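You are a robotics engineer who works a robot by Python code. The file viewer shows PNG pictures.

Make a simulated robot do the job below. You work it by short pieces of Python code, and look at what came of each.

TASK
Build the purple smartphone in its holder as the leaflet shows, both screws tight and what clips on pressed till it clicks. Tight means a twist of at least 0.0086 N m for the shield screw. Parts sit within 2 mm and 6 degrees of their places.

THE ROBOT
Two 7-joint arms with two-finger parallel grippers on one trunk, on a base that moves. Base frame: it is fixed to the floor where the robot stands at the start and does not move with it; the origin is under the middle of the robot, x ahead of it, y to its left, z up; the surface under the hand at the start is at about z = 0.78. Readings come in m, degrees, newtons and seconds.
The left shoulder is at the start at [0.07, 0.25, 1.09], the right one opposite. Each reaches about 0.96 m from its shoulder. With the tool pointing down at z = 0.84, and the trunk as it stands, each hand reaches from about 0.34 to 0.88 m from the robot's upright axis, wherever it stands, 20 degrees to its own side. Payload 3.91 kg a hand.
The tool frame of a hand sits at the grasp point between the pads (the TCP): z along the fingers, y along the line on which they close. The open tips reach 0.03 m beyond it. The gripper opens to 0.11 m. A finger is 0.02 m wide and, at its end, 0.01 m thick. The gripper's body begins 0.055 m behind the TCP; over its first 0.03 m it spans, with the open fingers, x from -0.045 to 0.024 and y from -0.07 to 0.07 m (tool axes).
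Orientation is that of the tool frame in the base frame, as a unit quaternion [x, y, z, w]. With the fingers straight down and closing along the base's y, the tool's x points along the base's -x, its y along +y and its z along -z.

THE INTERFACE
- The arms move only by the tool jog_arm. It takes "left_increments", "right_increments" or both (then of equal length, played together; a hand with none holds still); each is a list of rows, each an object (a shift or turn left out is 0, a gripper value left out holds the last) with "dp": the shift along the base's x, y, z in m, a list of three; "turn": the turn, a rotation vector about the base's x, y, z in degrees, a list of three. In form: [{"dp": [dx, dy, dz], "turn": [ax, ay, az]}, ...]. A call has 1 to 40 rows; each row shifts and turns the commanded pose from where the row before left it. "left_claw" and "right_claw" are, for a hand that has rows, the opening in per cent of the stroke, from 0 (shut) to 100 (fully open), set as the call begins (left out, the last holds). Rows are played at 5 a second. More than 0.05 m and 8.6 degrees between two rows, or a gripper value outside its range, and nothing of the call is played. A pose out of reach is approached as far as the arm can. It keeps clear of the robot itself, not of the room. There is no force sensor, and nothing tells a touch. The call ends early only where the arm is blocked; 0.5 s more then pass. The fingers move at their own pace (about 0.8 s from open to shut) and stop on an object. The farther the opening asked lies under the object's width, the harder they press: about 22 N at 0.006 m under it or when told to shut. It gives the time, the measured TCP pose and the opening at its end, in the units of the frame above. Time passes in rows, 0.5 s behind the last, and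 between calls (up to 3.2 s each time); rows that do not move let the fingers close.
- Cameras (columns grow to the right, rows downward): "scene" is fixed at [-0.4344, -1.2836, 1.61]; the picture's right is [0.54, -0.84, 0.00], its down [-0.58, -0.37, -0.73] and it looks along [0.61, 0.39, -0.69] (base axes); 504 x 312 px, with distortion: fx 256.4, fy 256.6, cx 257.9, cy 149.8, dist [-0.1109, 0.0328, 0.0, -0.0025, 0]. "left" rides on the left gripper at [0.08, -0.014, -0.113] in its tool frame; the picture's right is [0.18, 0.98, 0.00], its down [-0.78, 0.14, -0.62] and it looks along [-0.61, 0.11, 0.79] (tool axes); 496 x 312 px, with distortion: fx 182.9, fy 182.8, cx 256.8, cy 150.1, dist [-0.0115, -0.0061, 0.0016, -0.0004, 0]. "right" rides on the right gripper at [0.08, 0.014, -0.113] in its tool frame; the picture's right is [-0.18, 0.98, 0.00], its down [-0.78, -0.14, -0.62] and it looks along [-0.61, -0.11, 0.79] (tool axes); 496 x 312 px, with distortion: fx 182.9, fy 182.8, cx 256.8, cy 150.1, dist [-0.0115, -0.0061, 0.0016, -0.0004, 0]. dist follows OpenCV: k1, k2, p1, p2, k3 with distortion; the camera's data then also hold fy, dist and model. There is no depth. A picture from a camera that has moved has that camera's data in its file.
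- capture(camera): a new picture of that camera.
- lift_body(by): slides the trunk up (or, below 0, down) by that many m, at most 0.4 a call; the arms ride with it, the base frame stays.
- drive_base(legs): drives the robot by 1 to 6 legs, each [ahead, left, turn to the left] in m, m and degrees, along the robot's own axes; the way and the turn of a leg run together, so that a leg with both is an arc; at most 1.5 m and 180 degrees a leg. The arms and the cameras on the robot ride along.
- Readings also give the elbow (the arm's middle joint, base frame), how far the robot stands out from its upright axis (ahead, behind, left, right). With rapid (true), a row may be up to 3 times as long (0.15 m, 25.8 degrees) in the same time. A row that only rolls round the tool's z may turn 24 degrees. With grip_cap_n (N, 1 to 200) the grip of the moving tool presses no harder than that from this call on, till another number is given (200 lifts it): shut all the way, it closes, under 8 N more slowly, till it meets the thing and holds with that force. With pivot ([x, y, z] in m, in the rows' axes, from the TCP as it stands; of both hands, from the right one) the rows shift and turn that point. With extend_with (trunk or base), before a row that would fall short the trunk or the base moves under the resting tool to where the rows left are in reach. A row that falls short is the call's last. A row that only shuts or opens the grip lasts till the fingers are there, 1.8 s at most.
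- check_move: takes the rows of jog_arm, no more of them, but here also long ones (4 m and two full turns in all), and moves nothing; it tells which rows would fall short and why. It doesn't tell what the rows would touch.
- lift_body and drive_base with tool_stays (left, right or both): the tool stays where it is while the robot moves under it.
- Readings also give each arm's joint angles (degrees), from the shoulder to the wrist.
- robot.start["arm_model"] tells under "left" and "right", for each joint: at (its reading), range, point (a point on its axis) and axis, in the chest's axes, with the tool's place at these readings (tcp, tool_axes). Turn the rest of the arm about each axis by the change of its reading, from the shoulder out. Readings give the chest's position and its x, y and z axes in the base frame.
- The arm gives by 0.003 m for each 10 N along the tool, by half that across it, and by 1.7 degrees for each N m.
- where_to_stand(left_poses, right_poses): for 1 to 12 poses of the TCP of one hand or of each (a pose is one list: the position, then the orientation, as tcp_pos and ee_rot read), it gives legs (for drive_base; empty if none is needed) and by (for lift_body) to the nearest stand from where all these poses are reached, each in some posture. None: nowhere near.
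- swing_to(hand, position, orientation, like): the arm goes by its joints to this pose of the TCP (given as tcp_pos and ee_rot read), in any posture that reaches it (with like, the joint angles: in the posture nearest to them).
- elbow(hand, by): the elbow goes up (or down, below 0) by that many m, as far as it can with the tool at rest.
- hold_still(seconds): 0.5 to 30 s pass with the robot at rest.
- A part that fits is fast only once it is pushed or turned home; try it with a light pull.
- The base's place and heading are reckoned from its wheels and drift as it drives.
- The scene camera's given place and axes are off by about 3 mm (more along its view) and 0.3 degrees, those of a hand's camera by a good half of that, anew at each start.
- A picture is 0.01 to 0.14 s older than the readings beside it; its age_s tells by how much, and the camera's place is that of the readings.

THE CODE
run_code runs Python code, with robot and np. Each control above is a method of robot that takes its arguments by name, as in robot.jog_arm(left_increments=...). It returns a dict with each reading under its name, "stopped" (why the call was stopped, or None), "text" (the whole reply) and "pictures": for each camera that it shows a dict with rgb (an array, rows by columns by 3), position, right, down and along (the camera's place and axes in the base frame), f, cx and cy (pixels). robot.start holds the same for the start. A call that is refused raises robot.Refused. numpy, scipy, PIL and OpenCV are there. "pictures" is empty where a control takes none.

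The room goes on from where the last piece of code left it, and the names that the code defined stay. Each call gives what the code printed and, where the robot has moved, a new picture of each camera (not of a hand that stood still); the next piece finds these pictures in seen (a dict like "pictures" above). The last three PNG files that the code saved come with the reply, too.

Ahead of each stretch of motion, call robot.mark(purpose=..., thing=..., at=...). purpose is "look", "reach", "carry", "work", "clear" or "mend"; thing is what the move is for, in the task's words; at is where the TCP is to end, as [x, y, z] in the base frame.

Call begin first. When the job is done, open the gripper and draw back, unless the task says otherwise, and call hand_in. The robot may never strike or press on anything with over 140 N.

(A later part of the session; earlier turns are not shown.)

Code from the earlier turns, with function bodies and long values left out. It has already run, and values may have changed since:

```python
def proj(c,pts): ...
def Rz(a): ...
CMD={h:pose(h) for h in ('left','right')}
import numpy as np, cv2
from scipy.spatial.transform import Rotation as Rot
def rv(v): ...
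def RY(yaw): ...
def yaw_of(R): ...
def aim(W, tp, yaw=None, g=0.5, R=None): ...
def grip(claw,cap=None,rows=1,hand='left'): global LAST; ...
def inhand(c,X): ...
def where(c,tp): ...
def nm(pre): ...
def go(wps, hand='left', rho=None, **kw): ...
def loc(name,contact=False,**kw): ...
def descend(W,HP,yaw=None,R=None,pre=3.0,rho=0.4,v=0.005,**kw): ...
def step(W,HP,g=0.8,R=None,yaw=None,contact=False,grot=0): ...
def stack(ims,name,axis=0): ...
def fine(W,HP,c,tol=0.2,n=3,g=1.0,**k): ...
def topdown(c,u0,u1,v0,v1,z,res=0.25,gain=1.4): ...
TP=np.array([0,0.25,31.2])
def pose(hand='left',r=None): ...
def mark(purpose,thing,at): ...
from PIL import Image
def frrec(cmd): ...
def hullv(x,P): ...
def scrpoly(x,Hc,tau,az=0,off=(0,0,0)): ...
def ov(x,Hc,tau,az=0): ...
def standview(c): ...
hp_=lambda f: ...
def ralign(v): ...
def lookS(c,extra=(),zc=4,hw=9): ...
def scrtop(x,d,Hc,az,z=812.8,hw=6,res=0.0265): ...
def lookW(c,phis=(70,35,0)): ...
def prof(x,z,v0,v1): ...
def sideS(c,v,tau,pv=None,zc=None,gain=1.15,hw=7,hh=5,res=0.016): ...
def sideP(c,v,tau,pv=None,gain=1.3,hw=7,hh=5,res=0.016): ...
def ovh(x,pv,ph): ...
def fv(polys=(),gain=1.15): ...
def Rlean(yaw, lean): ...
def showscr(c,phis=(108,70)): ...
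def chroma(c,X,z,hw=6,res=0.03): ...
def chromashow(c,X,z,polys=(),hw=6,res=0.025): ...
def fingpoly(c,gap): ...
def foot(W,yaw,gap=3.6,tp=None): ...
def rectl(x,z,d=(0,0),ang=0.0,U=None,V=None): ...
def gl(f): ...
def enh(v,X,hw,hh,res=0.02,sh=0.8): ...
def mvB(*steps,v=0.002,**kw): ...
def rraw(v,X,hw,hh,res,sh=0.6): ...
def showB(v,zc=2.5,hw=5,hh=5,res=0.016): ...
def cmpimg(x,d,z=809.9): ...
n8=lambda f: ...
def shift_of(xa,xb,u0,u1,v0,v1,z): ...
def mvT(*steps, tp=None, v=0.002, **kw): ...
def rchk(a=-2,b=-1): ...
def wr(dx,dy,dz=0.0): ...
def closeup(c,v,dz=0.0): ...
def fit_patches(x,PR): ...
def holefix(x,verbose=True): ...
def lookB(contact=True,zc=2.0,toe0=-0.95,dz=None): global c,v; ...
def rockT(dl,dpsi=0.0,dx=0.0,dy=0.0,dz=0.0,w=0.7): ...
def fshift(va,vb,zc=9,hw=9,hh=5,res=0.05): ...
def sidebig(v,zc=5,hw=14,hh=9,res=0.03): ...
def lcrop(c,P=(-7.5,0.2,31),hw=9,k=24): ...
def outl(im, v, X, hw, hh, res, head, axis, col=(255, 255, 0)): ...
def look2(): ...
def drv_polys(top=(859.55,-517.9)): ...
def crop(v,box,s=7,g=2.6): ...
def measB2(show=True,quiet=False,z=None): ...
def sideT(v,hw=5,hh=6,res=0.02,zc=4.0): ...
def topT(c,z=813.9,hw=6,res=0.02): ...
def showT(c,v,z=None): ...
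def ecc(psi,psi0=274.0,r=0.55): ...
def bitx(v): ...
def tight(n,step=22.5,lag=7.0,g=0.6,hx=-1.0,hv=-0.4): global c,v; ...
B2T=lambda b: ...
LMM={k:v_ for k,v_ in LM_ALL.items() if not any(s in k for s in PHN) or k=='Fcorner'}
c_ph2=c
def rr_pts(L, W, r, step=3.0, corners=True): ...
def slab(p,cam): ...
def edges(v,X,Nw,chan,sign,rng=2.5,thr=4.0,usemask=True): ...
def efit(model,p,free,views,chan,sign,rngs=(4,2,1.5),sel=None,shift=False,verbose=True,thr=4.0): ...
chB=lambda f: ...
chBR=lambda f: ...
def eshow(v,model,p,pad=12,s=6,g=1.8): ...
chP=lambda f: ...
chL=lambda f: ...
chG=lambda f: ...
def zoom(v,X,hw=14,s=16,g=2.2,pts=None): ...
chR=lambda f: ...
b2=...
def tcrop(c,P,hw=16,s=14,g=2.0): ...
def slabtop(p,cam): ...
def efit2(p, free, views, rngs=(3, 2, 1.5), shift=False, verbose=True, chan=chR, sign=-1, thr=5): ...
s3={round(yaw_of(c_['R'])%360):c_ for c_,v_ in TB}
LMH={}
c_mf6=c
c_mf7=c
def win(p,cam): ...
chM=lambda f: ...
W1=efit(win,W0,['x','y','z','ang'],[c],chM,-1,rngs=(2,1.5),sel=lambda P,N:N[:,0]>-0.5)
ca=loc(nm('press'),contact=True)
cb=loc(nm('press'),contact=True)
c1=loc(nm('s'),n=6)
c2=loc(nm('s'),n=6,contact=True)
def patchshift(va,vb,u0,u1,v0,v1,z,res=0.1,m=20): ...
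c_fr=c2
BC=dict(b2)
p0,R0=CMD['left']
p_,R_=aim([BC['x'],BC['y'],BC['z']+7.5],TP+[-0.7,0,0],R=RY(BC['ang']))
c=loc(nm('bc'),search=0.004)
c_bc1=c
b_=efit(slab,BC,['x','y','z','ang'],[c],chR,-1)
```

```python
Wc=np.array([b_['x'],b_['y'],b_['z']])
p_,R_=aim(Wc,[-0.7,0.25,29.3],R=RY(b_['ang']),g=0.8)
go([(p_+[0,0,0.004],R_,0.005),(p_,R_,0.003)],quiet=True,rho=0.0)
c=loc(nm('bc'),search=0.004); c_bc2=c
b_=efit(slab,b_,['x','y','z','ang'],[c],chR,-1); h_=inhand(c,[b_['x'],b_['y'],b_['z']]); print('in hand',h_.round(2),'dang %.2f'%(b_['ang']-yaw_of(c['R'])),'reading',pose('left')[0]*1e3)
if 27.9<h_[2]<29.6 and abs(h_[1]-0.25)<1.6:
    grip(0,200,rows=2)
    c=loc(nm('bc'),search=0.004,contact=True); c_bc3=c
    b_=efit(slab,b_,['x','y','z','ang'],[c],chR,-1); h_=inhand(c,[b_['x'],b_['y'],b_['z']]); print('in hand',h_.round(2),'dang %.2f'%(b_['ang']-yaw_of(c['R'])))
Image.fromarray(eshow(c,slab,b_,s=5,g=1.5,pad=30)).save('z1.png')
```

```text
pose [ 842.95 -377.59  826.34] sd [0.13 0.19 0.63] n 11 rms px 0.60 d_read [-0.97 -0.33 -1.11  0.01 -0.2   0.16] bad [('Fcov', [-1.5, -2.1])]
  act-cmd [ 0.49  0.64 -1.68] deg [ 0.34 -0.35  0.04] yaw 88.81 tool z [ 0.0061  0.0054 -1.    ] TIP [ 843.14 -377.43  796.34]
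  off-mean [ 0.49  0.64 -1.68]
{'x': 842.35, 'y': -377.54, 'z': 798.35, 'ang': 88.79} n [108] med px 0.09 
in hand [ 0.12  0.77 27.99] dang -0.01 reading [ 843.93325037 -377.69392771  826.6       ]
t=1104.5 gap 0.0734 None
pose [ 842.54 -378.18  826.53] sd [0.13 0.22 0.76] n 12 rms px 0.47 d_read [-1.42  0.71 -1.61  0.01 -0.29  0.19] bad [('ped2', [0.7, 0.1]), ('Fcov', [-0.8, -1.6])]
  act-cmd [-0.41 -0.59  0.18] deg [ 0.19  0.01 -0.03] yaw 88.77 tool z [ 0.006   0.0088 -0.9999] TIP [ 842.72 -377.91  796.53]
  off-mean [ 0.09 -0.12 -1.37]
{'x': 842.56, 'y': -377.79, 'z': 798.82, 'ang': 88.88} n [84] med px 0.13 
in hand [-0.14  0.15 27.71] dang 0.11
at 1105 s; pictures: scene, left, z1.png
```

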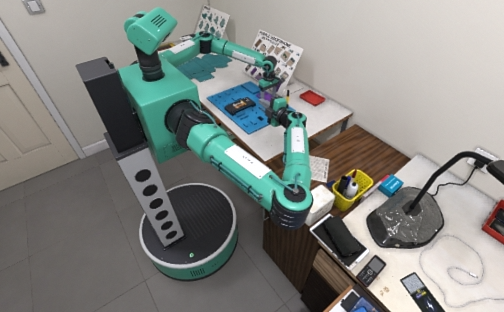

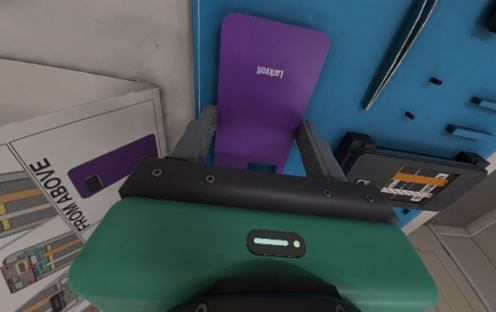

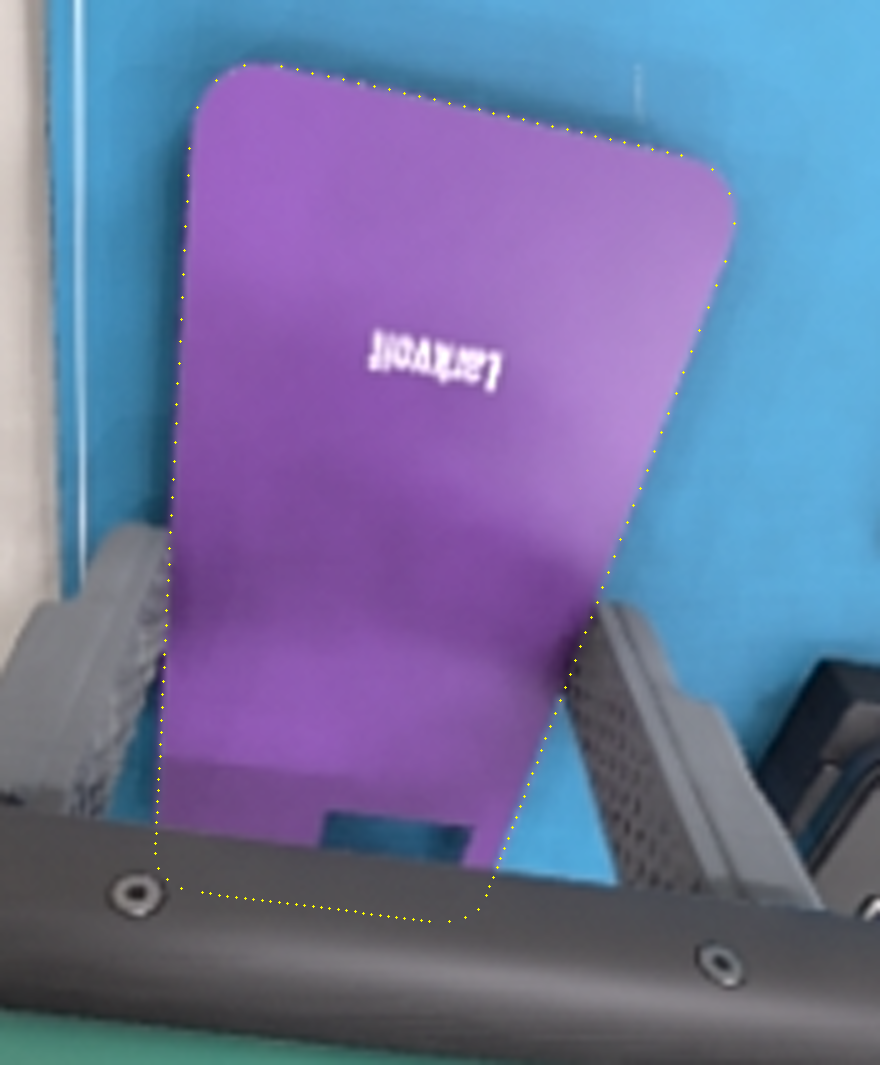

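```python
hC=np.array([-0.14,0.15,27.7]); Rg=pose('left')[1]; PHC=np.array([672.9,-334.33]); YP=-1.25
Rg=rv((Rot.from_matrix(c['R']@Rg.T).as_rotvec(degrees=True))*0.3)@Rg
RC_=Rz(YP-0.05-yaw_of(Rg))@Rg; print(np.degrees(RC_[:2,2]),yaw_of(RC_))
mark('carry','back cover',np.array([0.6728,-0.3343,0.842]))
p0,R0=CMD['left']; LM=LMH
pT,RT=aim([PHC[0],PHC[1],814.5+10],hC,R=RC_,g=1)
go([(p0+np.array([0,0,0.006]),None,0.006),(p0+np.array([-0.002,0.002,0.038]),None,0.03),(np.array([0.780,-0.355,0.876]),RY(55)),(np.array([0.700,-0.338,0.872]),RY(10)),(pT+[0,0,0.006],RT,0.02),(pT,RT,0.006)],rho=0)
c=loc(nm('bc'),search=0.004); c_bc4=c
X=where(c,hC); b_=efit(slab,BC|dict(x=X[0],y=X[1],z=X[2],ang=yaw_of(c['R']),ta=0),['x','y','z','ang'],[c],chR,-1,rngs=(2,1.5)); print('in hand',inhand(c,[b_['x'],b_['y'],b_['z']]).round(2),'dang %.2f'%(b_['ang']-yaw_of(c['R'])))
Image.fromarray(eshow(c,slab,b_,s=6,g=1.5,pad=30)).save('z1.png')
```

```text
[ 0.5050438  -0.16308636] -1.2999999999999958
t=1108.3 p [ 0.6735 -0.3336  0.8512] err mm [ 1.   0.8 -1. ] deg [ 0.18  0.39 -0.08] gap 0.0734 q [96.8, 37.2, -104.2, 115.0, -89.6, 78.5, -103.3]
pose [ 672.88 -332.83  851.22] sd [0.1  0.14 0.1 ] n 23 rms px 0.18 d_read [-1.03  0.49 -0.07 -0.1  -0.03  0.02] bad []
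  act-cmd [ 0.37  1.57 -0.98] deg [ 0.08  0.35 -0.05] yaw -1.35 tool z [ 0.0028 -0.0014 -1.    ] TIP [ 672.97 -332.87  821.22]
  off-mean [ 0.37  1.57 -0.98]
{'x': 672.94, 'y': -332.7, 'z': 823.82, 'ang': -1.29} n [84] med px 0.13 
in hand [ 0.03  0.16 27.39] dang 0.06
at 1108 s; pictures: scene, left, z1.png
```

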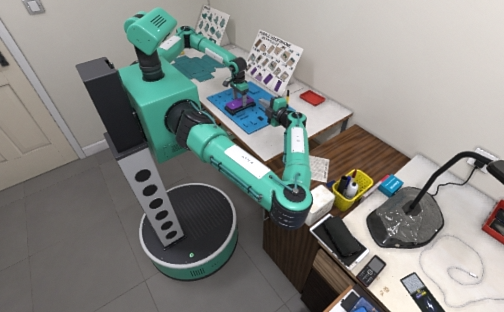

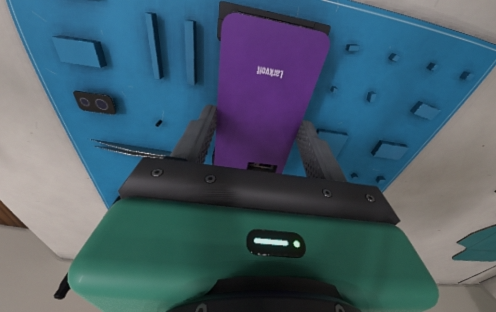

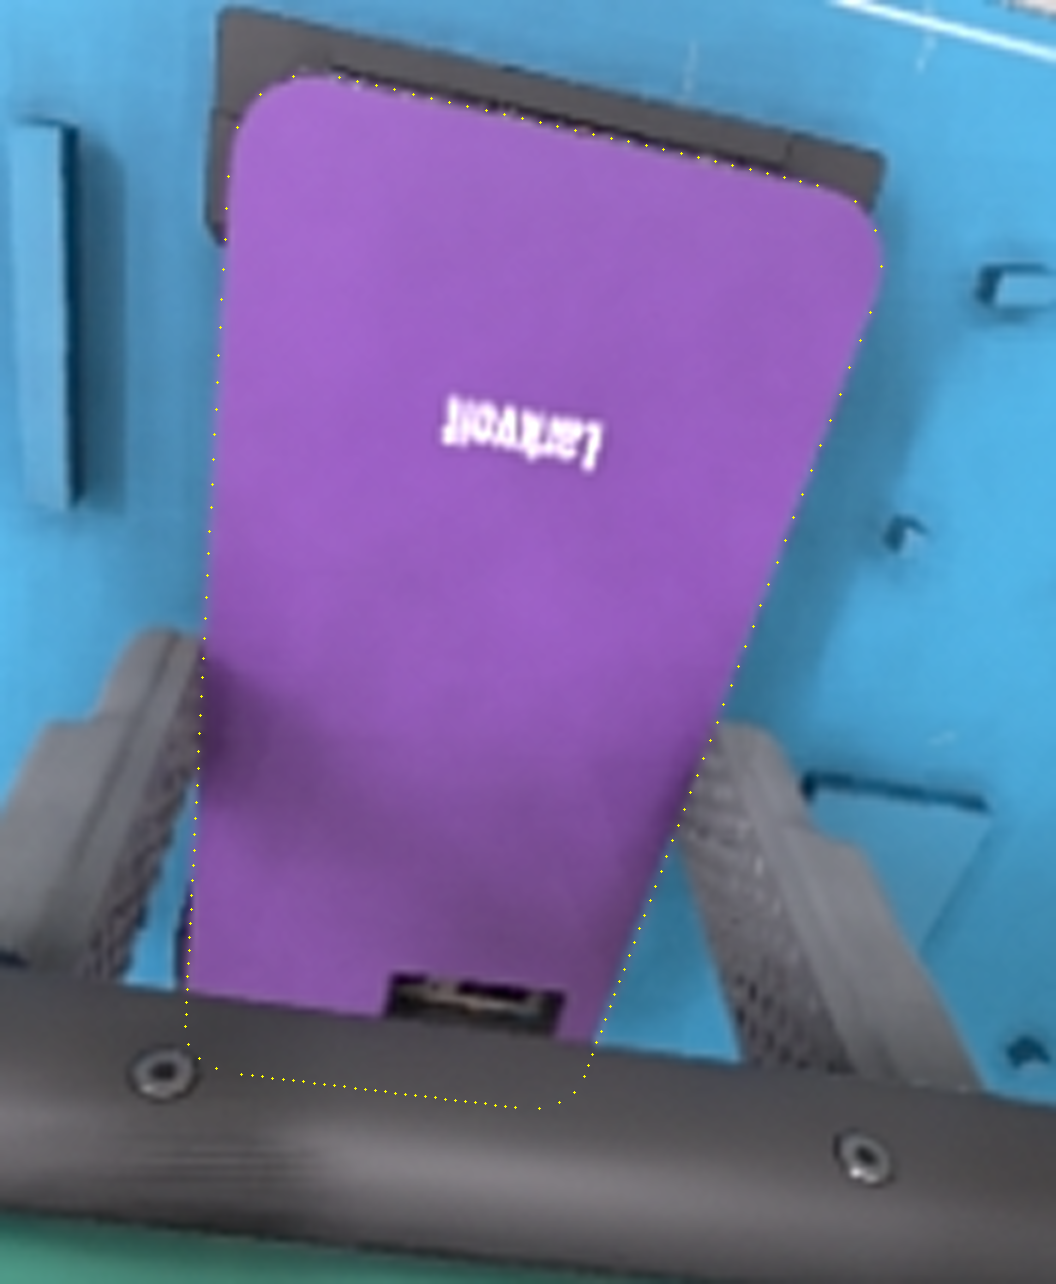

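```python
hC=np.array([-0.05,0.15,27.5])
c=descend([PHC[0],PHC[1],817.8],hC,R=RC_,rho=0.4)
print(np.degrees(c['R'][:2,2]).round(2))
```

```text
pose [ 673.38 -333.35  845.18] sd [0.09 0.13 0.1 ] n 24 rms px 0.21 d_read [-0.46 -0.98 -0.39 -0.14 -0.    0.01] bad []
  act-cmd [ 0.69  1.07 -0.12] deg [-0.01  0.23  0.07] yaw -1.26 tool z [ 0.0018 -0.0023 -1.    ] TIP [ 673.43 -333.42  815.18]
  off-mean [ 0.84  1.61 -0.51]
   -> point [ 673.48 -333.27  817.68] err [ 0.58  1.06 -0.12] in tool [-0.56  1.08  0.12] gap 0.0734
[ 0.1  -0.13]
at 1109 s; pictures: scene, left
```

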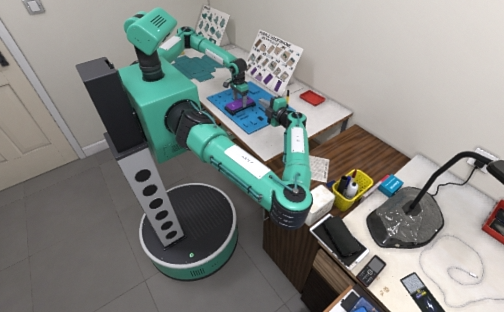

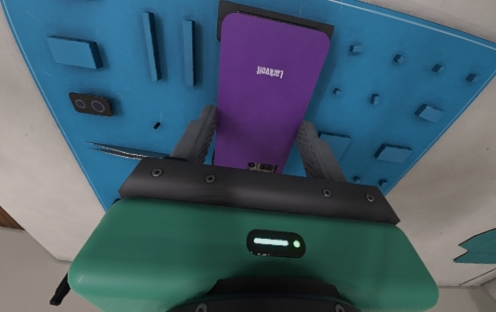

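```python
WCV=np.array([PHC[0],PHC[1],817.2])
c=step(WCV,hC,g=0.6)
e=where(c,hC)-WCV
if np.hypot(*e[:2])>0.4: c=fine(WCV,hC,c,tol=0.4,n=2,g=0.9)
print((where(c,hC)-WCV).round(2),np.degrees(c['R'][:2,2]).round(2),yaw_of(c['R']))
```

```text
pose [ 673.3  -334.29  844.7 ] sd [0.09 0.13 0.1 ] n 23 rms px 0.18 d_read [-0.49 -0.12  0.62 -0.15 -0.03  0.06] bad []
  act-cmd [ 0.27 -0.3   0.  ] deg [ 0.03 -0.05  0.03] yaw -1.23 tool z [ 0.0027 -0.0019 -1.    ] TIP [ 673.38 -334.35  814.7 ]
  off-mean [ 0.96  1.11 -0.35]
   -> point [ 673.43 -334.19  817.2 ] err [0.53 0.14 0.  ] gap 0.0734
wrist [-0.48 -0.12] -> err [ 0.15 -0.5  -1.07] gap 0.0734 q [  97.    36.6 -105.5  114.8  -89.9   77.3 -102.8]
wrist [-0.13  0.45] -> err [ 0.03 -0.52 -0.6 ] gap 0.0734 q [  97.    36.6 -105.5  114.8  -89.8   77.3 -102.9]
[ 0.03 -0.52 -0.6 ] [ 0.14 -0.1 ] -1.2400241805767527
at 1110 s; pictures: scene
```

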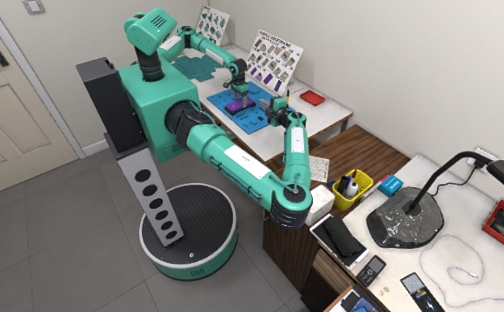

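```python
p0,R0=CMD['left']; go([(p0+np.array([0,0.0003,-0.0036]),None,0.0012)],quiet=True)
c=loc(nm('s'),n=6,contact=True); print(where(c,hC).round(2),'tips',where(c,TP)[2].round(2),c['gap'])
X=where(c,hC); b_=efit(slab,BC|dict(x=X[0],y=X[1],z=X[2],ang=yaw_of(c['R']),ta=0),['x','y','z','ang'],[c],chR,-1,rngs=(2,1.5))
stack([topdown(c_fr,585,745,-385,-285,812.5,res=0.16,gain=2.2),topdown(c,585,745,-385,-285,812.5,res=0.16,gain=2.0)],'z1.png',axis=1)
```

```text
pose [ 672.38 -334.48  842.34] sd [0.09 0.13 0.1 ] n 23 rms px 0.18 d_read [-0.53 -0.36 -0.29 -0.19  0.01  0.07] bad []
  act-cmd [-0.43  0.17  1.84] deg [-0.01 -0.17 -0.04] yaw -1.28 tool z [ 0.0054 -0.0019 -1.    ] TIP [ 672.54 -334.54  812.34]
  off-mean [0.29 0.09 1.24]
[ 672.58 -334.39  814.84] tips 811.14 0.0734
{'x': 672.75, 'y': -334.37, 'z': 814.86, 'ang': -1.17} n [84] med px 0.12
at 1111 s; pictures: scene, z1.png
```

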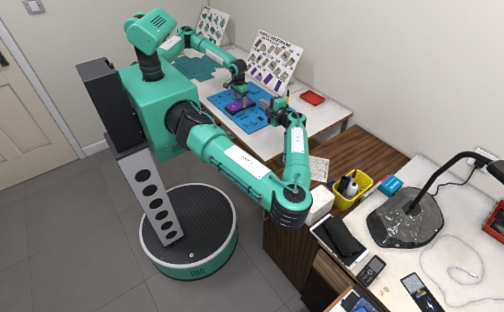

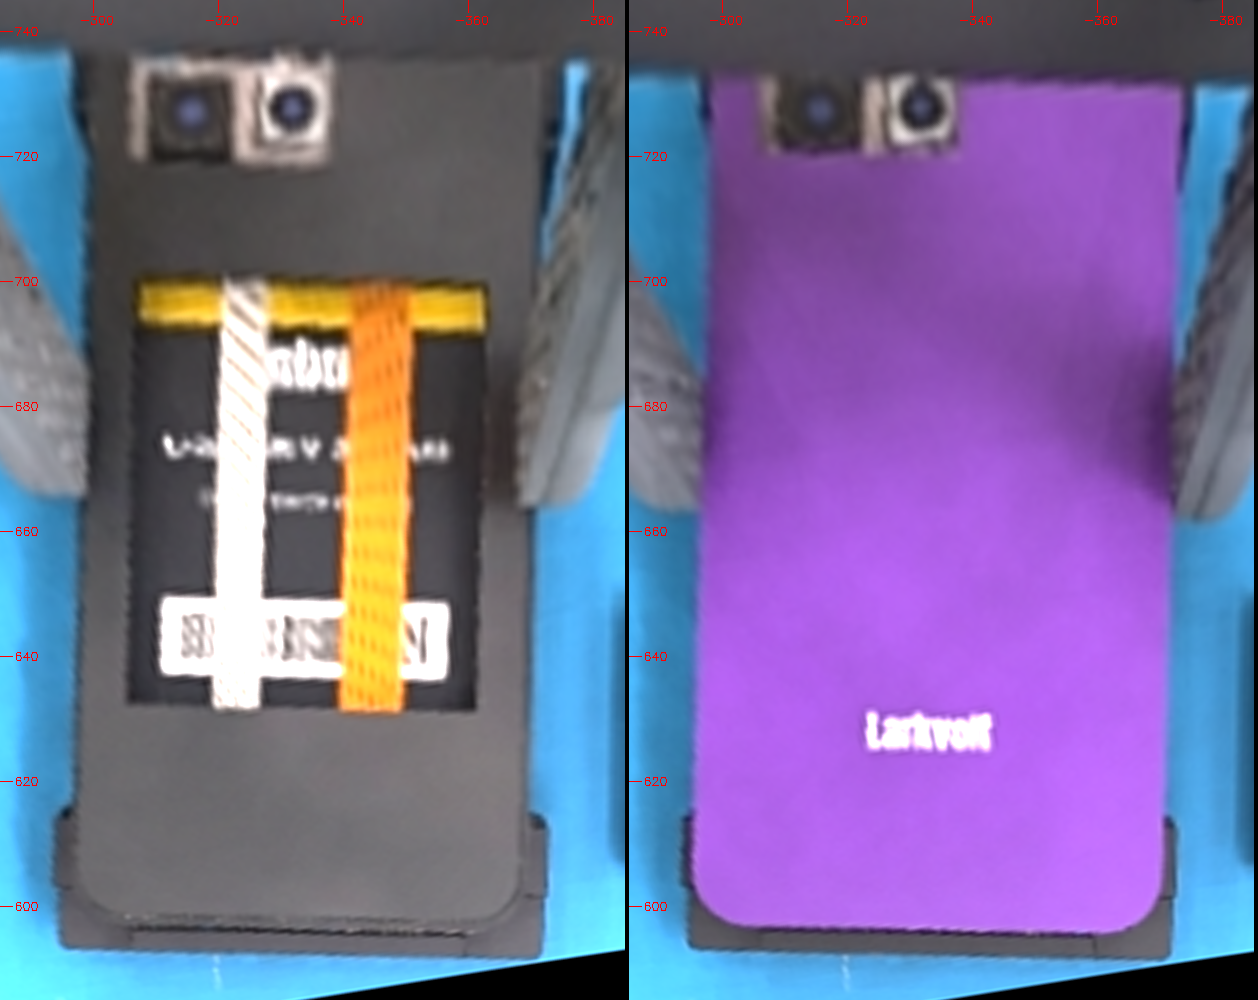

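```python
c_bc5=c; BCP=dict(b_)
grip(72,200,rows=1)
p0,R0=CMD['left']; go([(p0+np.array([0,0,0.0090]),None,0.005)],quiet=True)
c=loc(nm('bc'),n=6); c_bc6=c; print(where(c,TP).round(2))
b_=efit(slab,BCP,['x','y','z','ang'],[c],chR,-1,rngs=(2,1.5))
if where(c,TP)[2]>b_['z']+1.3:
    mark('work','back cover',np.array([0.6725,-0.3344,0.846]))
    grip(45,200,rows=1)
    p0,R0=CMD['left']; dz=where(c,TP)[2]-b_['z']
    go([(p0+np.array([0,-0.0006,-(dz+0.8)*1e-3]),None,0.002)],quiet=True)
    ca=loc(nm('press'),contact=True); print(where(ca,TP).round(2)); efit(slab,BCP,['x','y','z','ang'],[ca],chR,-1,rngs=(2,1.5),sel=lambda P,N:P[:,0]<-12)
    p0,R0=CMD['left']
    go([(p0+np.array([0,0.0009,-0.0090]),None,0.002)],quiet=True,hold=1)
    cb=loc(nm('press'),contact=True); print(where(cb,TP).round(2),'force about %.0f N'%(cb['off'][2]*3.3)); efit(slab,BCP,['x','y','z','ang'],[cb],chR,-1,rngs=(2,1.5),sel=lambda P,N:P[:,0]<-12)
    stack([topdown(x_,585,745,-385,-285,814.5,res=0.2,gain=2.0) for x_ in (c_bc6,ca,cb)],'z1.png',axis=1)
```

```text
t=1112.0 gap 0.0793 None
pose [ 672.51 -334.28  850.34] sd [0.1  0.13 0.1 ] n 24 rms px 0.20 d_read [ 0.14  0.46 -0.11 -0.1  -0.04  0.01] bad [('H25', [-0.7, -0.4])]
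  act-cmd [ 0.14  0.2  -1.  ] deg [ 0.05  0.06 -0.01] yaw -1.29 tool z [ 0.0043 -0.0011 -1.    ] TIP [ 672.64 -334.32  820.34]
  off-mean [0.42 0.29 0.23]
[ 672.65 -334.07  819.14]
{'x': 672.91, 'y': -334.3, 'z': 815.36, 'ang': -1.26} n [108] med px 0.09 
t=1113.3 gap 0.0492 None
pose [ 672.31 -334.34  846.46] sd [0.09 0.13 0.1 ] n 23 rms px 0.25 d_read [-0.75  0.17 -0.19 -0.16  0.    0.04] bad [('H22', [-1.4, -0.0])]
  act-cmd [-0.21  0.54  0.7 ] deg [0.05 0.05 0.02] yaw -1.28 tool z [ 0.0033 -0.0001 -1.    ] TIP [ 672.41 -334.35  816.46]
  off-mean [0.06 0.83 0.93]
[ 672.42 -334.1   815.26]
{'x': 672.86, 'y': -334.28, 'z': 815.16, 'ang': -1.21} n [70] med px 0.07 
pose [ 672.25 -334.46  845.09] sd [0.09 0.13 0.1 ] n 24 rms px 0.24 d_read [-2.1  -0.42  0.44 -0.12 -0.01  0.02] bad [('H22', [-1.1, -0.1])]
  act-cmd [-0.06 -1.02  7.62] deg [-0.01 -0.16 -0.  ] yaw -1.28 tool z [ 0.006  -0.0003 -1.    ] TIP [ 672.43 -334.47  815.09]
  off-mean [ 0.   -0.19  8.56]
[ 672.44 -334.22  813.89] force about 28 N
{'x': 672.92, 'y': -334.18, 'z': 814.04, 'ang': -1.28} n [69] med px 0.07
at 1115 s; pictures: scene, left, z1.png
```

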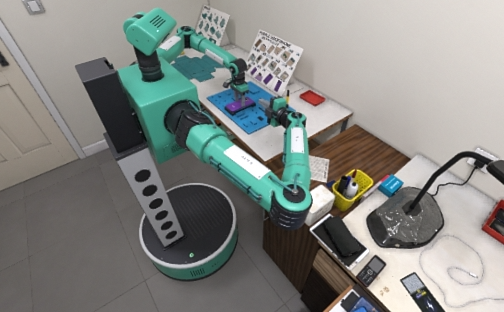

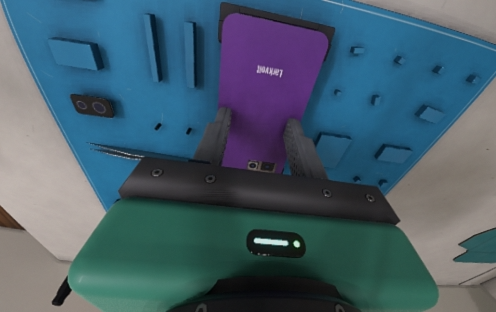

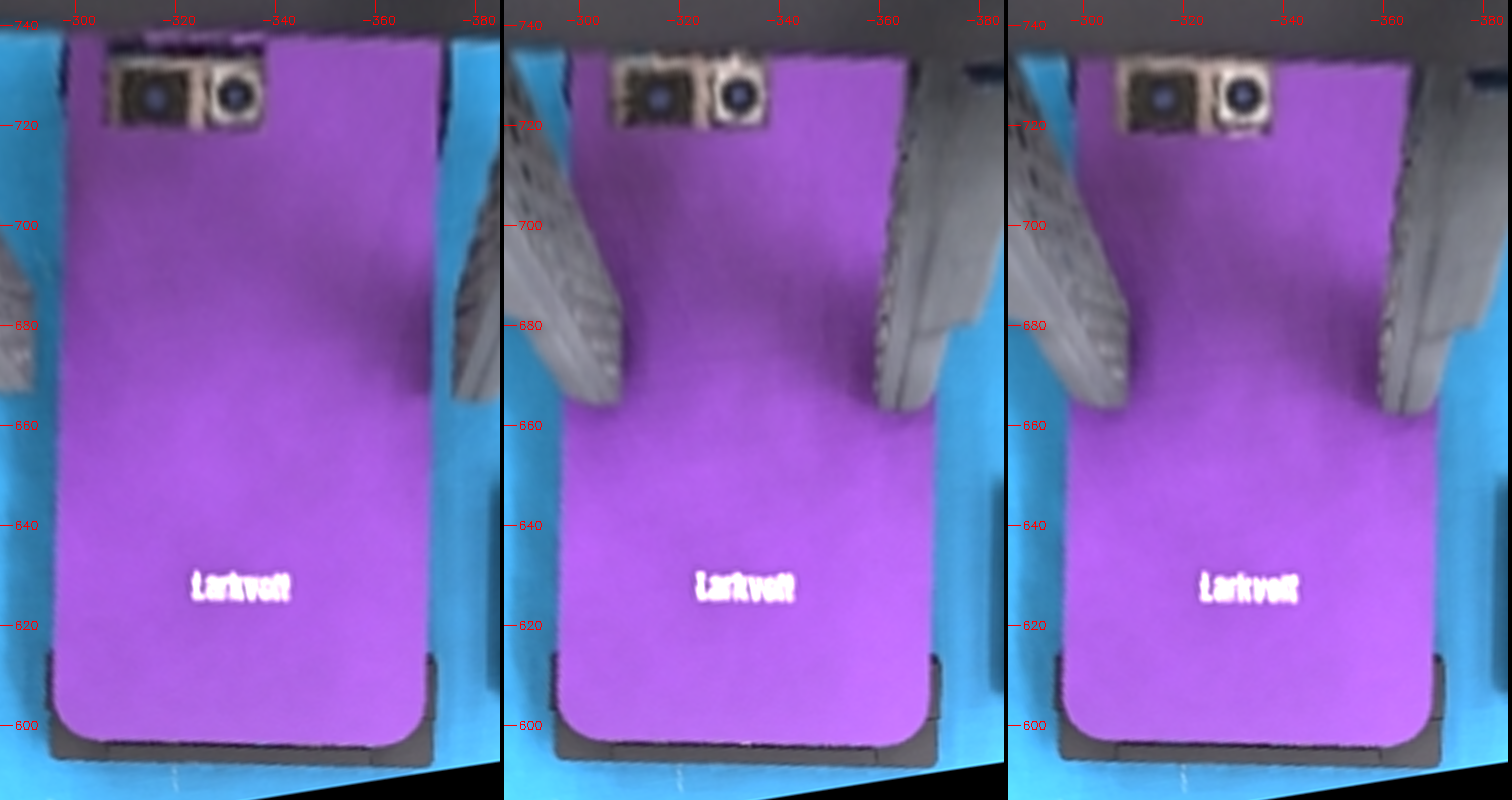

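```python
p0,R0=CMD['left']
go([(p0+np.array([0,-0.0008,0.0115]),None,0.006)],quiet=True)
c=loc(nm('s'),n=6); print(where(c,TP).round(2)); b_=efit(slab,BCP,['x','y','z','ang'],[c],chR,-1,rngs=(2,1.5),sel=lambda P,N:(P[:,0]<-12)|(P[:,0]>35))
assert where(c,TP)[2]>815.3
grip(72,200,rows=1)
p0,R0=CMD['left']; t_=where(c,TP)
go([(p0+np.array([0,(-334.2-t_[1])*0.5e-3,(812.6-t_[2])*1e-3]),None,0.003)],quiet=True)
c=loc(nm('s'),n=4); print(where(c,TP).round(2))
if where(c,TP)[2]<812.9:
    grip(60,2.5,rows=2)
    c1=loc(nm('s'),n=6); print(where(c1,TP).round(2))
    p0,R0=CMD['left']; go([(p0+np.array([0,0,0.0036]),None,0.0015)],quiet=True)
    c2=loc(nm('s'),n=6,contact=True); print(where(c2,TP).round(2),c2['gap'])
    for x_ in (c1,c2): efit(slab,BCP,['x','y','z','ang'],[x_],chR,-1,rngs=(3,1.5),sel=lambda P,N:(P[:,0]<-12)|(P[:,0]>35))
    stack([topdown(x_,585,745,-385,-285,814.2,res=0.2,gain=2.0) for x_ in (c1,c2)],'z1.png',axis=1)
```

```text
pose [ 672.85 -334.71  847.59] sd [0.1  0.12 0.1 ] n 24 rms px 0.25 d_read [ 0.1  -0.29 -0.73 -0.07 -0.04  0.1 ] bad [('H25', [1.0, 0.5])]
  act-cmd [ 0.6   0.55 -8.99] deg [ 0.11  0.22 -0.01] yaw -1.29 tool z [ 0.0022  0.0016 -1.    ] TIP [ 672.92 -334.66  817.6 ]
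  off-mean [ 0.61  0.36 -0.44]
[ 672.93 -334.41  816.4 ]
{'x': 672.99, 'y': -334.31, 'z': 814.24, 'ang': -1.31} n [70] med px 0.07 
t=1116.8 gap 0.0794 None
pose [ 672.01 -335.06  843.58] sd [0.09 0.12 0.09] n 24 rms px 0.21 d_read [-1.02  0.24  0.29 -0.11  0.01  0.08] bad [('H12', [0.7, -0.4])]
  act-cmd [-0.84 -0.46 -0.22] deg [-0.01  0.04 -0.01] yaw -1.31 tool z [ 0.0015  0.0013 -1.    ] TIP [ 672.05 -335.02  813.58]
  off-mean [-0.41 -0.25 -0.5 ]
[ 672.06 -334.77  812.38]
t=1118.6 gap 0.074 None
pose [ 672.05 -334.71  843.66] sd [0.09 0.12 0.1 ] n 23 rms px 0.14 d_read [-0.86 -0.15 -0.05 -0.09 -0.02  0.04] bad []
  act-cmd [0.04 0.36 0.09] deg [0.24 0.19 0.04] yaw -1.26 tool z [-0.0018  0.0055 -1.    ] TIP [ 671.99 -334.54  813.66]
  off-mean [-0.37  0.1  -0.2 ]
[ 672.   -334.28  812.46]
pose [ 671.46 -335.35  848.33] sd [0.09 0.13 0.1 ] n 23 rms px 0.13 d_read [-0.41 -0.55 -0.17 -0.1   0.    0.09] bad []
  act-cmd [-0.58 -0.64  1.07] deg [-0.23 -0.22 -0.05] yaw -1.31 tool z [ 0.0021  0.0016 -1.    ] TIP [ 671.53 -335.3   818.33]
  off-mean [-0.86 -0.65  0.95]
[ 671.53 -335.05  817.13] 0.0666
{'x': 672.93, 'y': -334.24, 'z': 814.23, 'ang': -1.12} n [76] med px 0.08 
{'x': 672.94, 'y': -333.97, 'z': 814.33, 'ang': -1.21} n [76] med px 0.09
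at 1120 s; pictures: scene, left, z1.png
```

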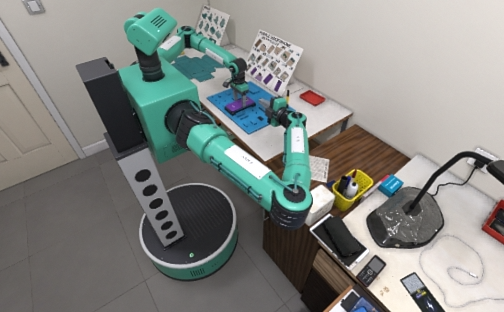

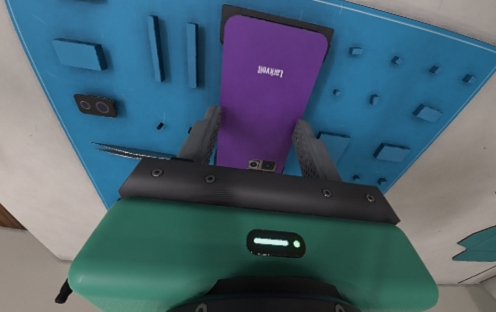

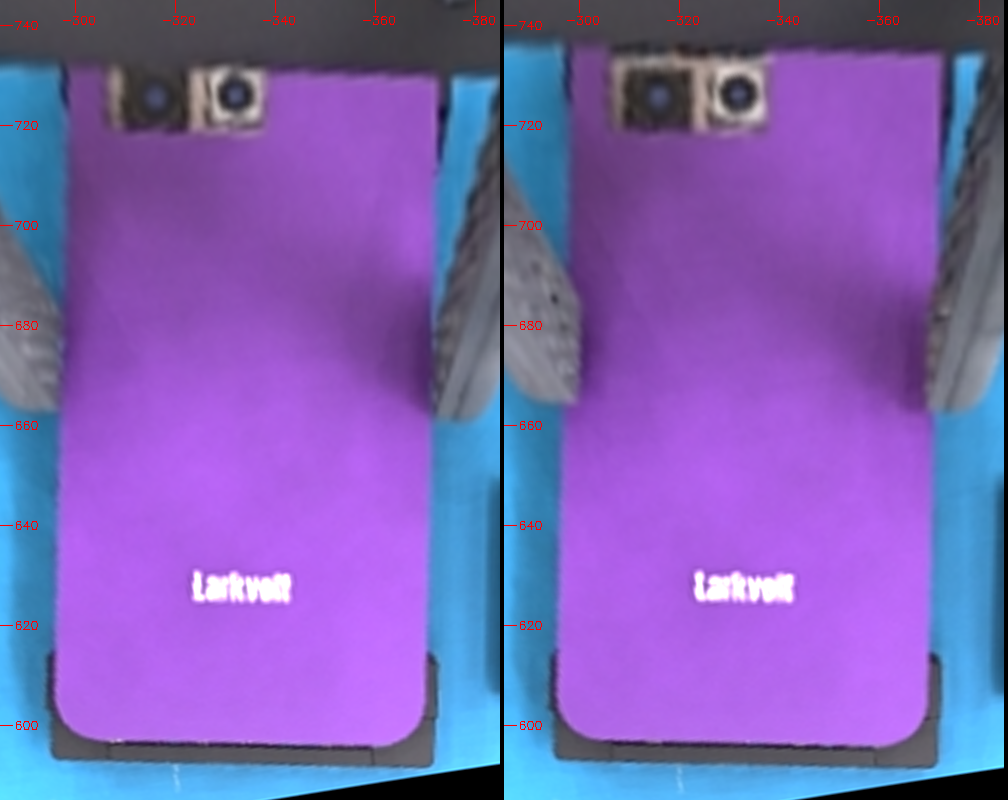

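```python
c_cv=c2; BCF=efit(slab,BCP|dict(z=814.25),['x','y','ang'],[c2],chR,-1,rngs=(2,1.5),sel=lambda P,N:(P[:,0]<-12)|(P[:,0]>35))
GL=dict(x=690,y=-495.5,z=796.3,h=2.0,L=34,W=19,r=3,ang=89)
gv=[c_ph2,c_mf7,c_bc6,c_bc1]+[s3[k] for k in (184,139)]
for v_ in gv: efit(slab,GL,['x','y','ang'],[v_],chL,1,rngs=(5,2,1.5))
g1=efit(slab,GL,['x','y','z','h','ang','L','W','r'],gv,chL,1,rngs=(4,2,1.5),shift=True)
ims=[topdown(c_bc6,670,712,-520,-470,796.3,res=0.06,gain=2.5),topdown(c_bc6,705,747,-347,-297,814.25,res=0.06,gain=2.0)]
stack(ims,'z1.png',axis=1)
stack([zoom(v_,[690,-495.5,795],hw=24,s=9,g=2.2) for v_ in (c_bc6,c_bc1,s3[184],s3[139])],'z2.png',axis=1)
```

```text
{'x': 672.94, 'y': -333.96, 'ang': -1.21} n [76] med px 0.09 
{'x': 690.0, 'y': -494.86, 'ang': 86.93} n [39] med px 0.42 
{'x': 689.88, 'y': -494.9, 'ang': 87.93} n [36] med px 0.37 
{'x': 689.9, 'y': -494.85, 'ang': 87.44} n [39] med px 0.39 
{'x': 692.52, 'y': -494.04, 'ang': 85.58} n [14] med px 0.48 
{'x': 689.92, 'y': -495.08, 'ang': 90.05} n [42] med px 0.20 
{'x': 689.72, 'y': -494.52, 'ang': 88.55} n [38] med px 0.29 
{'x': 689.9, 'y': -494.76, 'z': 795.98, 'h': 2.04, 'ang': 89.19, 'L': 35.19, 'W': 20.2, 'r': 3.73} n [40, 42, 38, 12, 42, 37] med px 0.15 ('shifts', [[0.1, 0.2, 0.3], [-0.0, 0.3, 0.2], [0.0, 0.1, 0.1], [0.2, -0.1, -2.3], [-0.1, -0.2, 0.1], [-0.2, -0.1, -0.2]])
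at 1120 s; pictures: z1.png, z2.png
```

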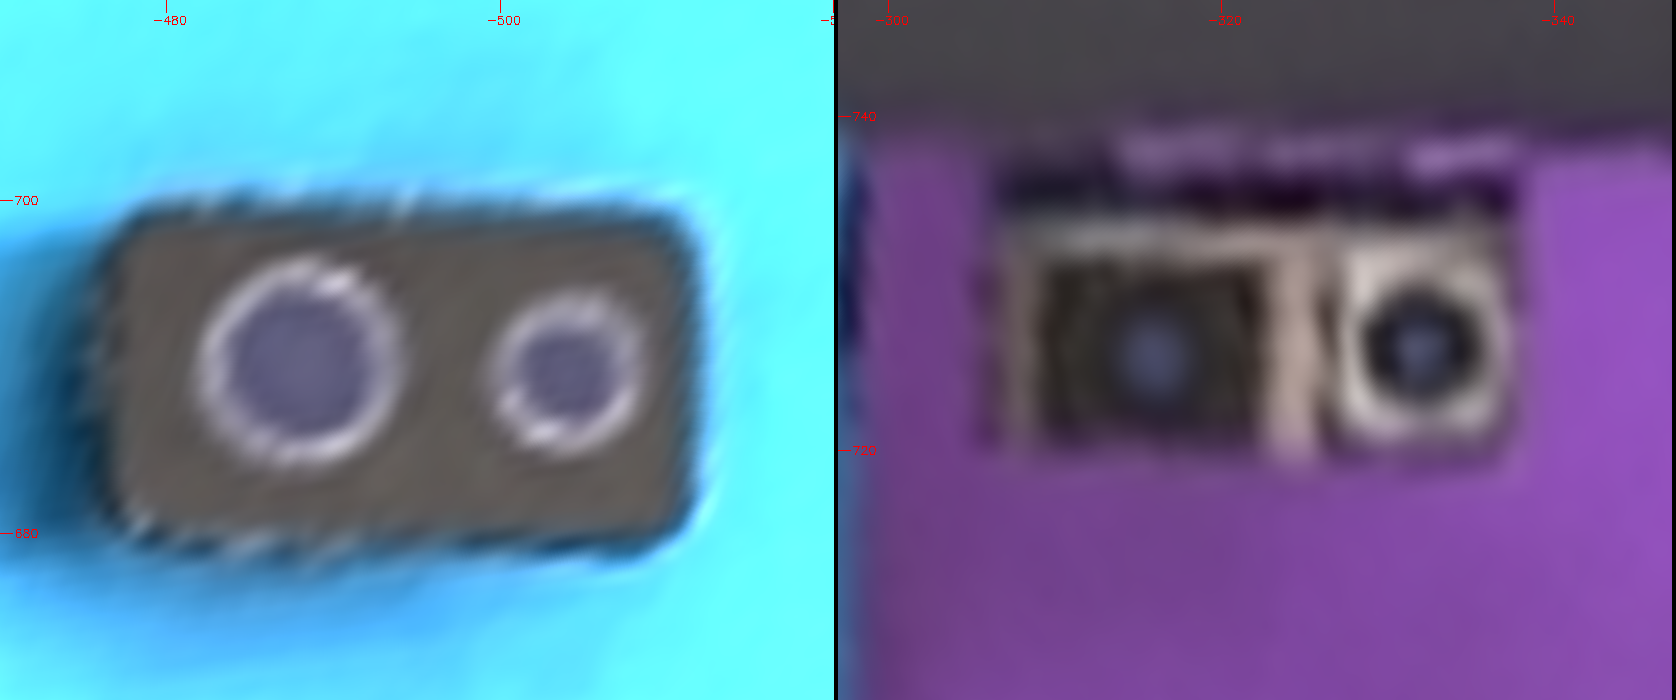

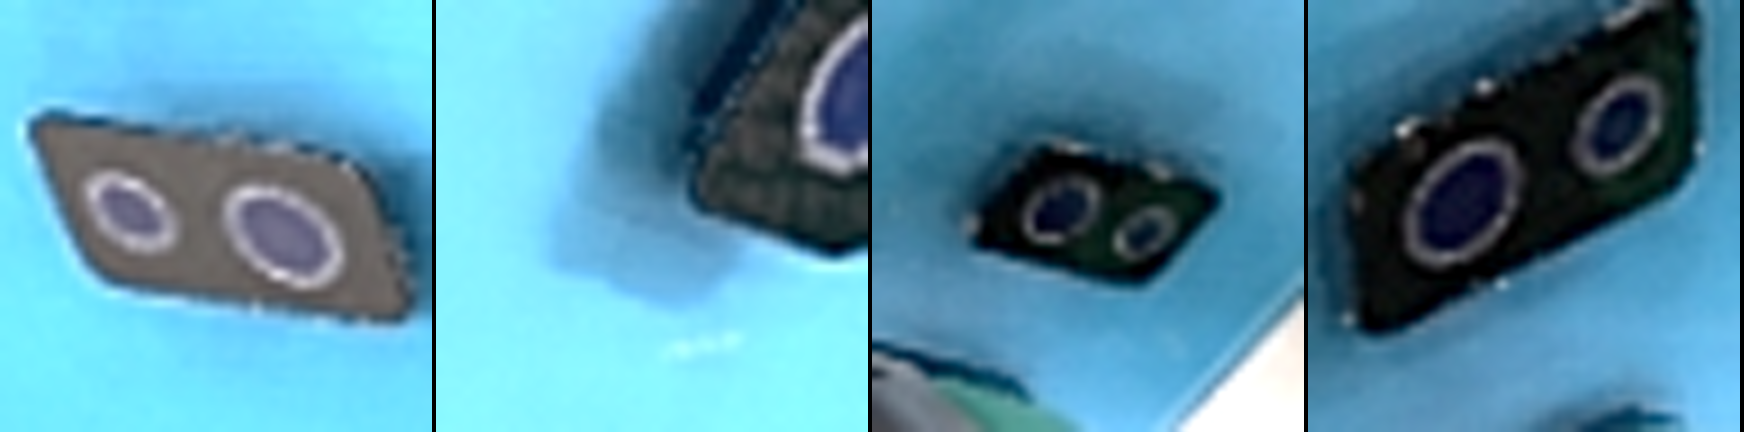

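```python
GL=dict(g1); 
mark('reach','camera glass',np.array([0.690,-0.4948,0.826]))
p0,R0=CMD['left']; LM=LMM|LMH
p_,R_=aim([GL['x'],GL['y'],GL['z']+6.0],TP+[-0.7,0,0],R=RY(-1.0))
go([(p0+np.array([0.001,-0.003,0.010]),None,0.012),(np.array([0.682,-0.410,0.863]),R_),(p_+[0,0.008,0.016],R_),(p_,R_,0.009)],claw=42,grip_cap_n=200,rho=0)
c=loc(nm('gl'),search=0.004); c_g1=c
g_=efit(slab,GL,['x','y','ang','L','W'],[c],chL,1); print('in hand',inhand(c,[g_['x'],g_['y'],g_['z']]).round(2),'dang %.2f'%(g_['ang']-90-yaw_of(c['R'])),'reading',pose('left')[0]*1e3)
g2=efit(slab,GL,['x','y','z','h','ang','L','W','r'],[c,c_ph2,c_mf7,c_bc6,s3[184],s3[139]],chL,1,rngs=(2,1.5))
Image.fromarray(eshow(c,slab,g_,s=14,g=1.8,pad=18)).save('z1.png')
```

```text
t=1121.8 p [ 0.6889 -0.4967  0.8331] err mm [-0.3 -1.7 -0.1] deg [ 0.2  -0.02 -0.22] gap 0.0463 q [93.7, 13.1, -102.8, 98.2, -88.4, 77.8, -95.8]
pose [ 689.52 -497.12  831.98] sd [0.14 0.11 0.21] n 39 rms px 0.70 d_read [ 0.63 -0.3  -1.6  -0.04 -0.03  0.17] bad [('deco2', [-0.6, -1.2]), ('ped1', [0.1, -0.8]), ('ped2', [-0.0, -0.9]), ('Afped1', [0.1, 1.4]), ('Afped2', [0.5, 1.5]), ('Adeco5', [0.9, -0.1]), ('Bshped1', [0.0, -1.1]), ('Bshped2', [-1.3, 1.4]), ('Cshped2', [-0.4, -1.4]), ('Dshped1', [-0.2, -1.8]), ('Dfped1', [-0.9, 0.0]), ('Dfped2', [-0.8, -0.0]), ('Edeco1', [0.8, 0.7]), ('Eshped2', [-0.5, -1.6]), ('Edeco2', [1.0, 1.0]), ('Edeco4', [-1.1, 0.1]), ('Gfped1', [0.4, 1.7]), ('Gfped2', [1.5, 0.1]), ('Gshped1', [1.7, 0.0])]
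  act-cmd [ 0.36 -2.1  -1.2 ] deg [ 0.16 -0.04 -0.05] yaw -1.21 tool z [ 0.0018  0.0035 -1.    ] TIP [ 689.57 -497.02  801.98]
  off-mean [ 0.36 -2.1  -1.2 ]
{'x': 690.45, 'y': -494.55, 'ang': 88.93, 'L': 35.86, 'W': 19.77} n [42] med px 0.24 
in hand [-0.82  2.46 36.01] dang 0.13 reading [ 688.88441812 -496.71371437  833.1       ]
{'x': 689.95, 'y': -494.53, 'z': 795.99, 'h': 1.37, 'ang': 89.24, 'L': 35.79, 'W': 20.47, 'r': 4.26} n [42, 40, 42, 38, 42, 37] med px 0.17
at 1122 s; pictures: scene, left, z1.png
```

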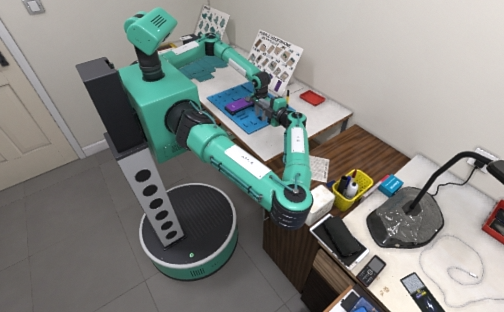

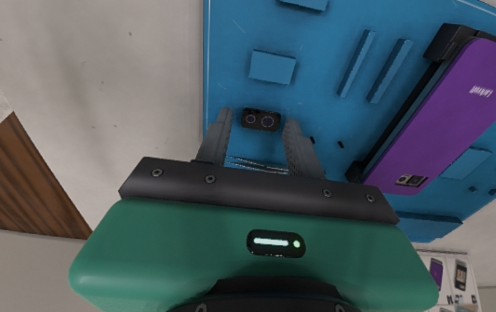

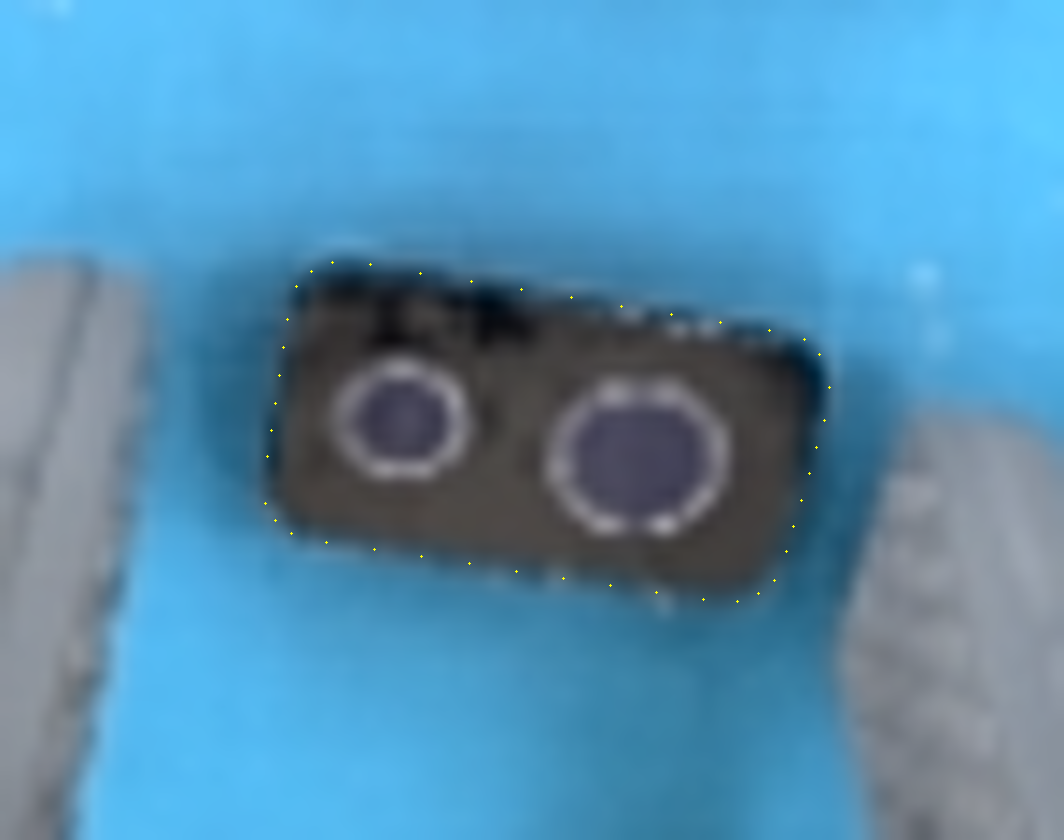

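```python
LM=LMM
c=loc(nm('gl'),search=0.004); g_=efit(slab,g2,['x','y','ang'],[c],chL,1); h_=inhand(c,[g_['x'],g_['y'],g_['z']]); print(h_.round(2))
hz=0.5*(h_[2]+ (pose('left')[0][2]*1e3-796.1)); print('height estimate',hz)
p0,R0=CMD['left']; d=c['R']@np.array([h_[0]+0.7,h_[1]-0.25,0]); 
go([(p0+np.array([d[0],d[1],-2.5])*1e-3,None,0.004),(p0+np.array([d[0],d[1],-(hz-29.7)])*1e-3,None,0.003)],quiet=True)
c=loc(nm('gl'),search=0.004); c_g2=c
g_=efit(slab,g2,['x','y','ang'],[c],chL,1,sel=lambda P,N:N[:,0]==N[:,0]); h_=inhand(c,[g_['x'],g_['y'],g_['z']]); print('in hand',h_.round(2),'dang %.2f'%(g_['ang']-90-yaw_of(c['R'])),'reading',pose('left')[0]*1e3)
Image.fromarray(eshow(c,slab,g_,s=14,g=1.8,pad=18)).save('z1.png')
```

```text
pose [ 689.5  -497.13  832.02] sd [0.14 0.11 0.21] n 39 rms px 0.69 d_read [ 0.61 -0.31 -1.56 -0.05 -0.03  0.18] bad [('deco2', [-0.6, -1.2]), ('ped1', [0.1, -0.8]), ('ped2', [-0.0, -0.9]), ('Afped1', [0.1, 1.4]), ('Afped2', [0.5, 1.5]), ('Adeco5', [0.9, -0.1]), ('Bshped1', [0.0, -1.1]), ('Bshped2', [-1.3, 1.4]), ('Cshped2', [-0.4, -1.4]), ('Dshped1', [-0.2, -1.8]), ('Dfped1', [-0.8, -0.2]), ('Dfped2', [-0.8, -0.0]), ('Edeco1', [0.8, 0.7]), ('Eshped2', [-0.5, -1.6]), ('Edeco2', [1.0, 1.0]), ('Edeco4', [-1.1, 0.2]), ('Gfped1', [0.5, 1.6]), ('Gfped2', [1.4, 0.2]), ('Gshped1', [1.7, 0.1])]
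  act-cmd [-0.02 -0.01  0.04] deg [-0. -0.  0.] yaw -1.20 tool z [ 0.0018  0.0035 -1.    ] TIP [ 689.55 -497.03  802.02]
  off-mean [ 0.34 -2.11 -1.09]
{'x': 690.28, 'y': -494.6, 'ang': 89.03} n [42] med px 0.19 
[-0.66  2.42 36.04]
height estimate 36.519275776014005
pose [ 690.65 -493.48  824.56] sd [0.13 0.11 0.22] n 39 rms px 0.84 d_read [ 0.68 -0.19 -2.05 -0.   -0.01  0.06] bad [('deco2', [-0.6, -1.3]), ('ped2', [0.2, -1.3]), ('Afped2', [0.7, 1.2]), ('Adeco5', [1.2, 0.2]), ('Bshped1', [0.2, -1.3]), ('Bshped2', [-1.0, 1.0]), ('Cshped2', [-0.3, -1.7]), ('Cshped3', [-1.4, -1.7]), ('Cfped4', [-0.4, 2.8]), ('Dshped1', [-0.1, -1.8]), ('Dfped1', [-1.2, 0.9]), ('Dfped4', [0.5, -0.7]), ('Ddeco4', [1.0, 0.7]), ('Edeco1', [1.5, 0.8]), ('Eshped2', [-0.5, -1.8]), ('Edeco2', [0.9, 0.9]), ('Edeco4', [-1.0, -0.0]), ('Gfped1', [0.5, 1.8]), ('Gfped3', [0.9, -0.2]), ('Gshped1', [1.9, -0.0])]
  act-cmd [ 1.15  1.48 -0.64] deg [ 0.1  -0.02 -0.05] yaw -1.25 tool z [ 0.0022  0.0053 -1.    ] TIP [ 690.72 -493.32  794.56]
  off-mean [ 1.3  -0.63 -1.67]
{'x': 690.27, 'y': -494.89, 'ang': 89.09} n [42] med px 0.17 
in hand [ 0.41 -1.58 28.56] dang 0.34 reading [ 689.71991132 -493.57812015  825.7       ]
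at 1123 s; pictures: scene, left, z1.png
```

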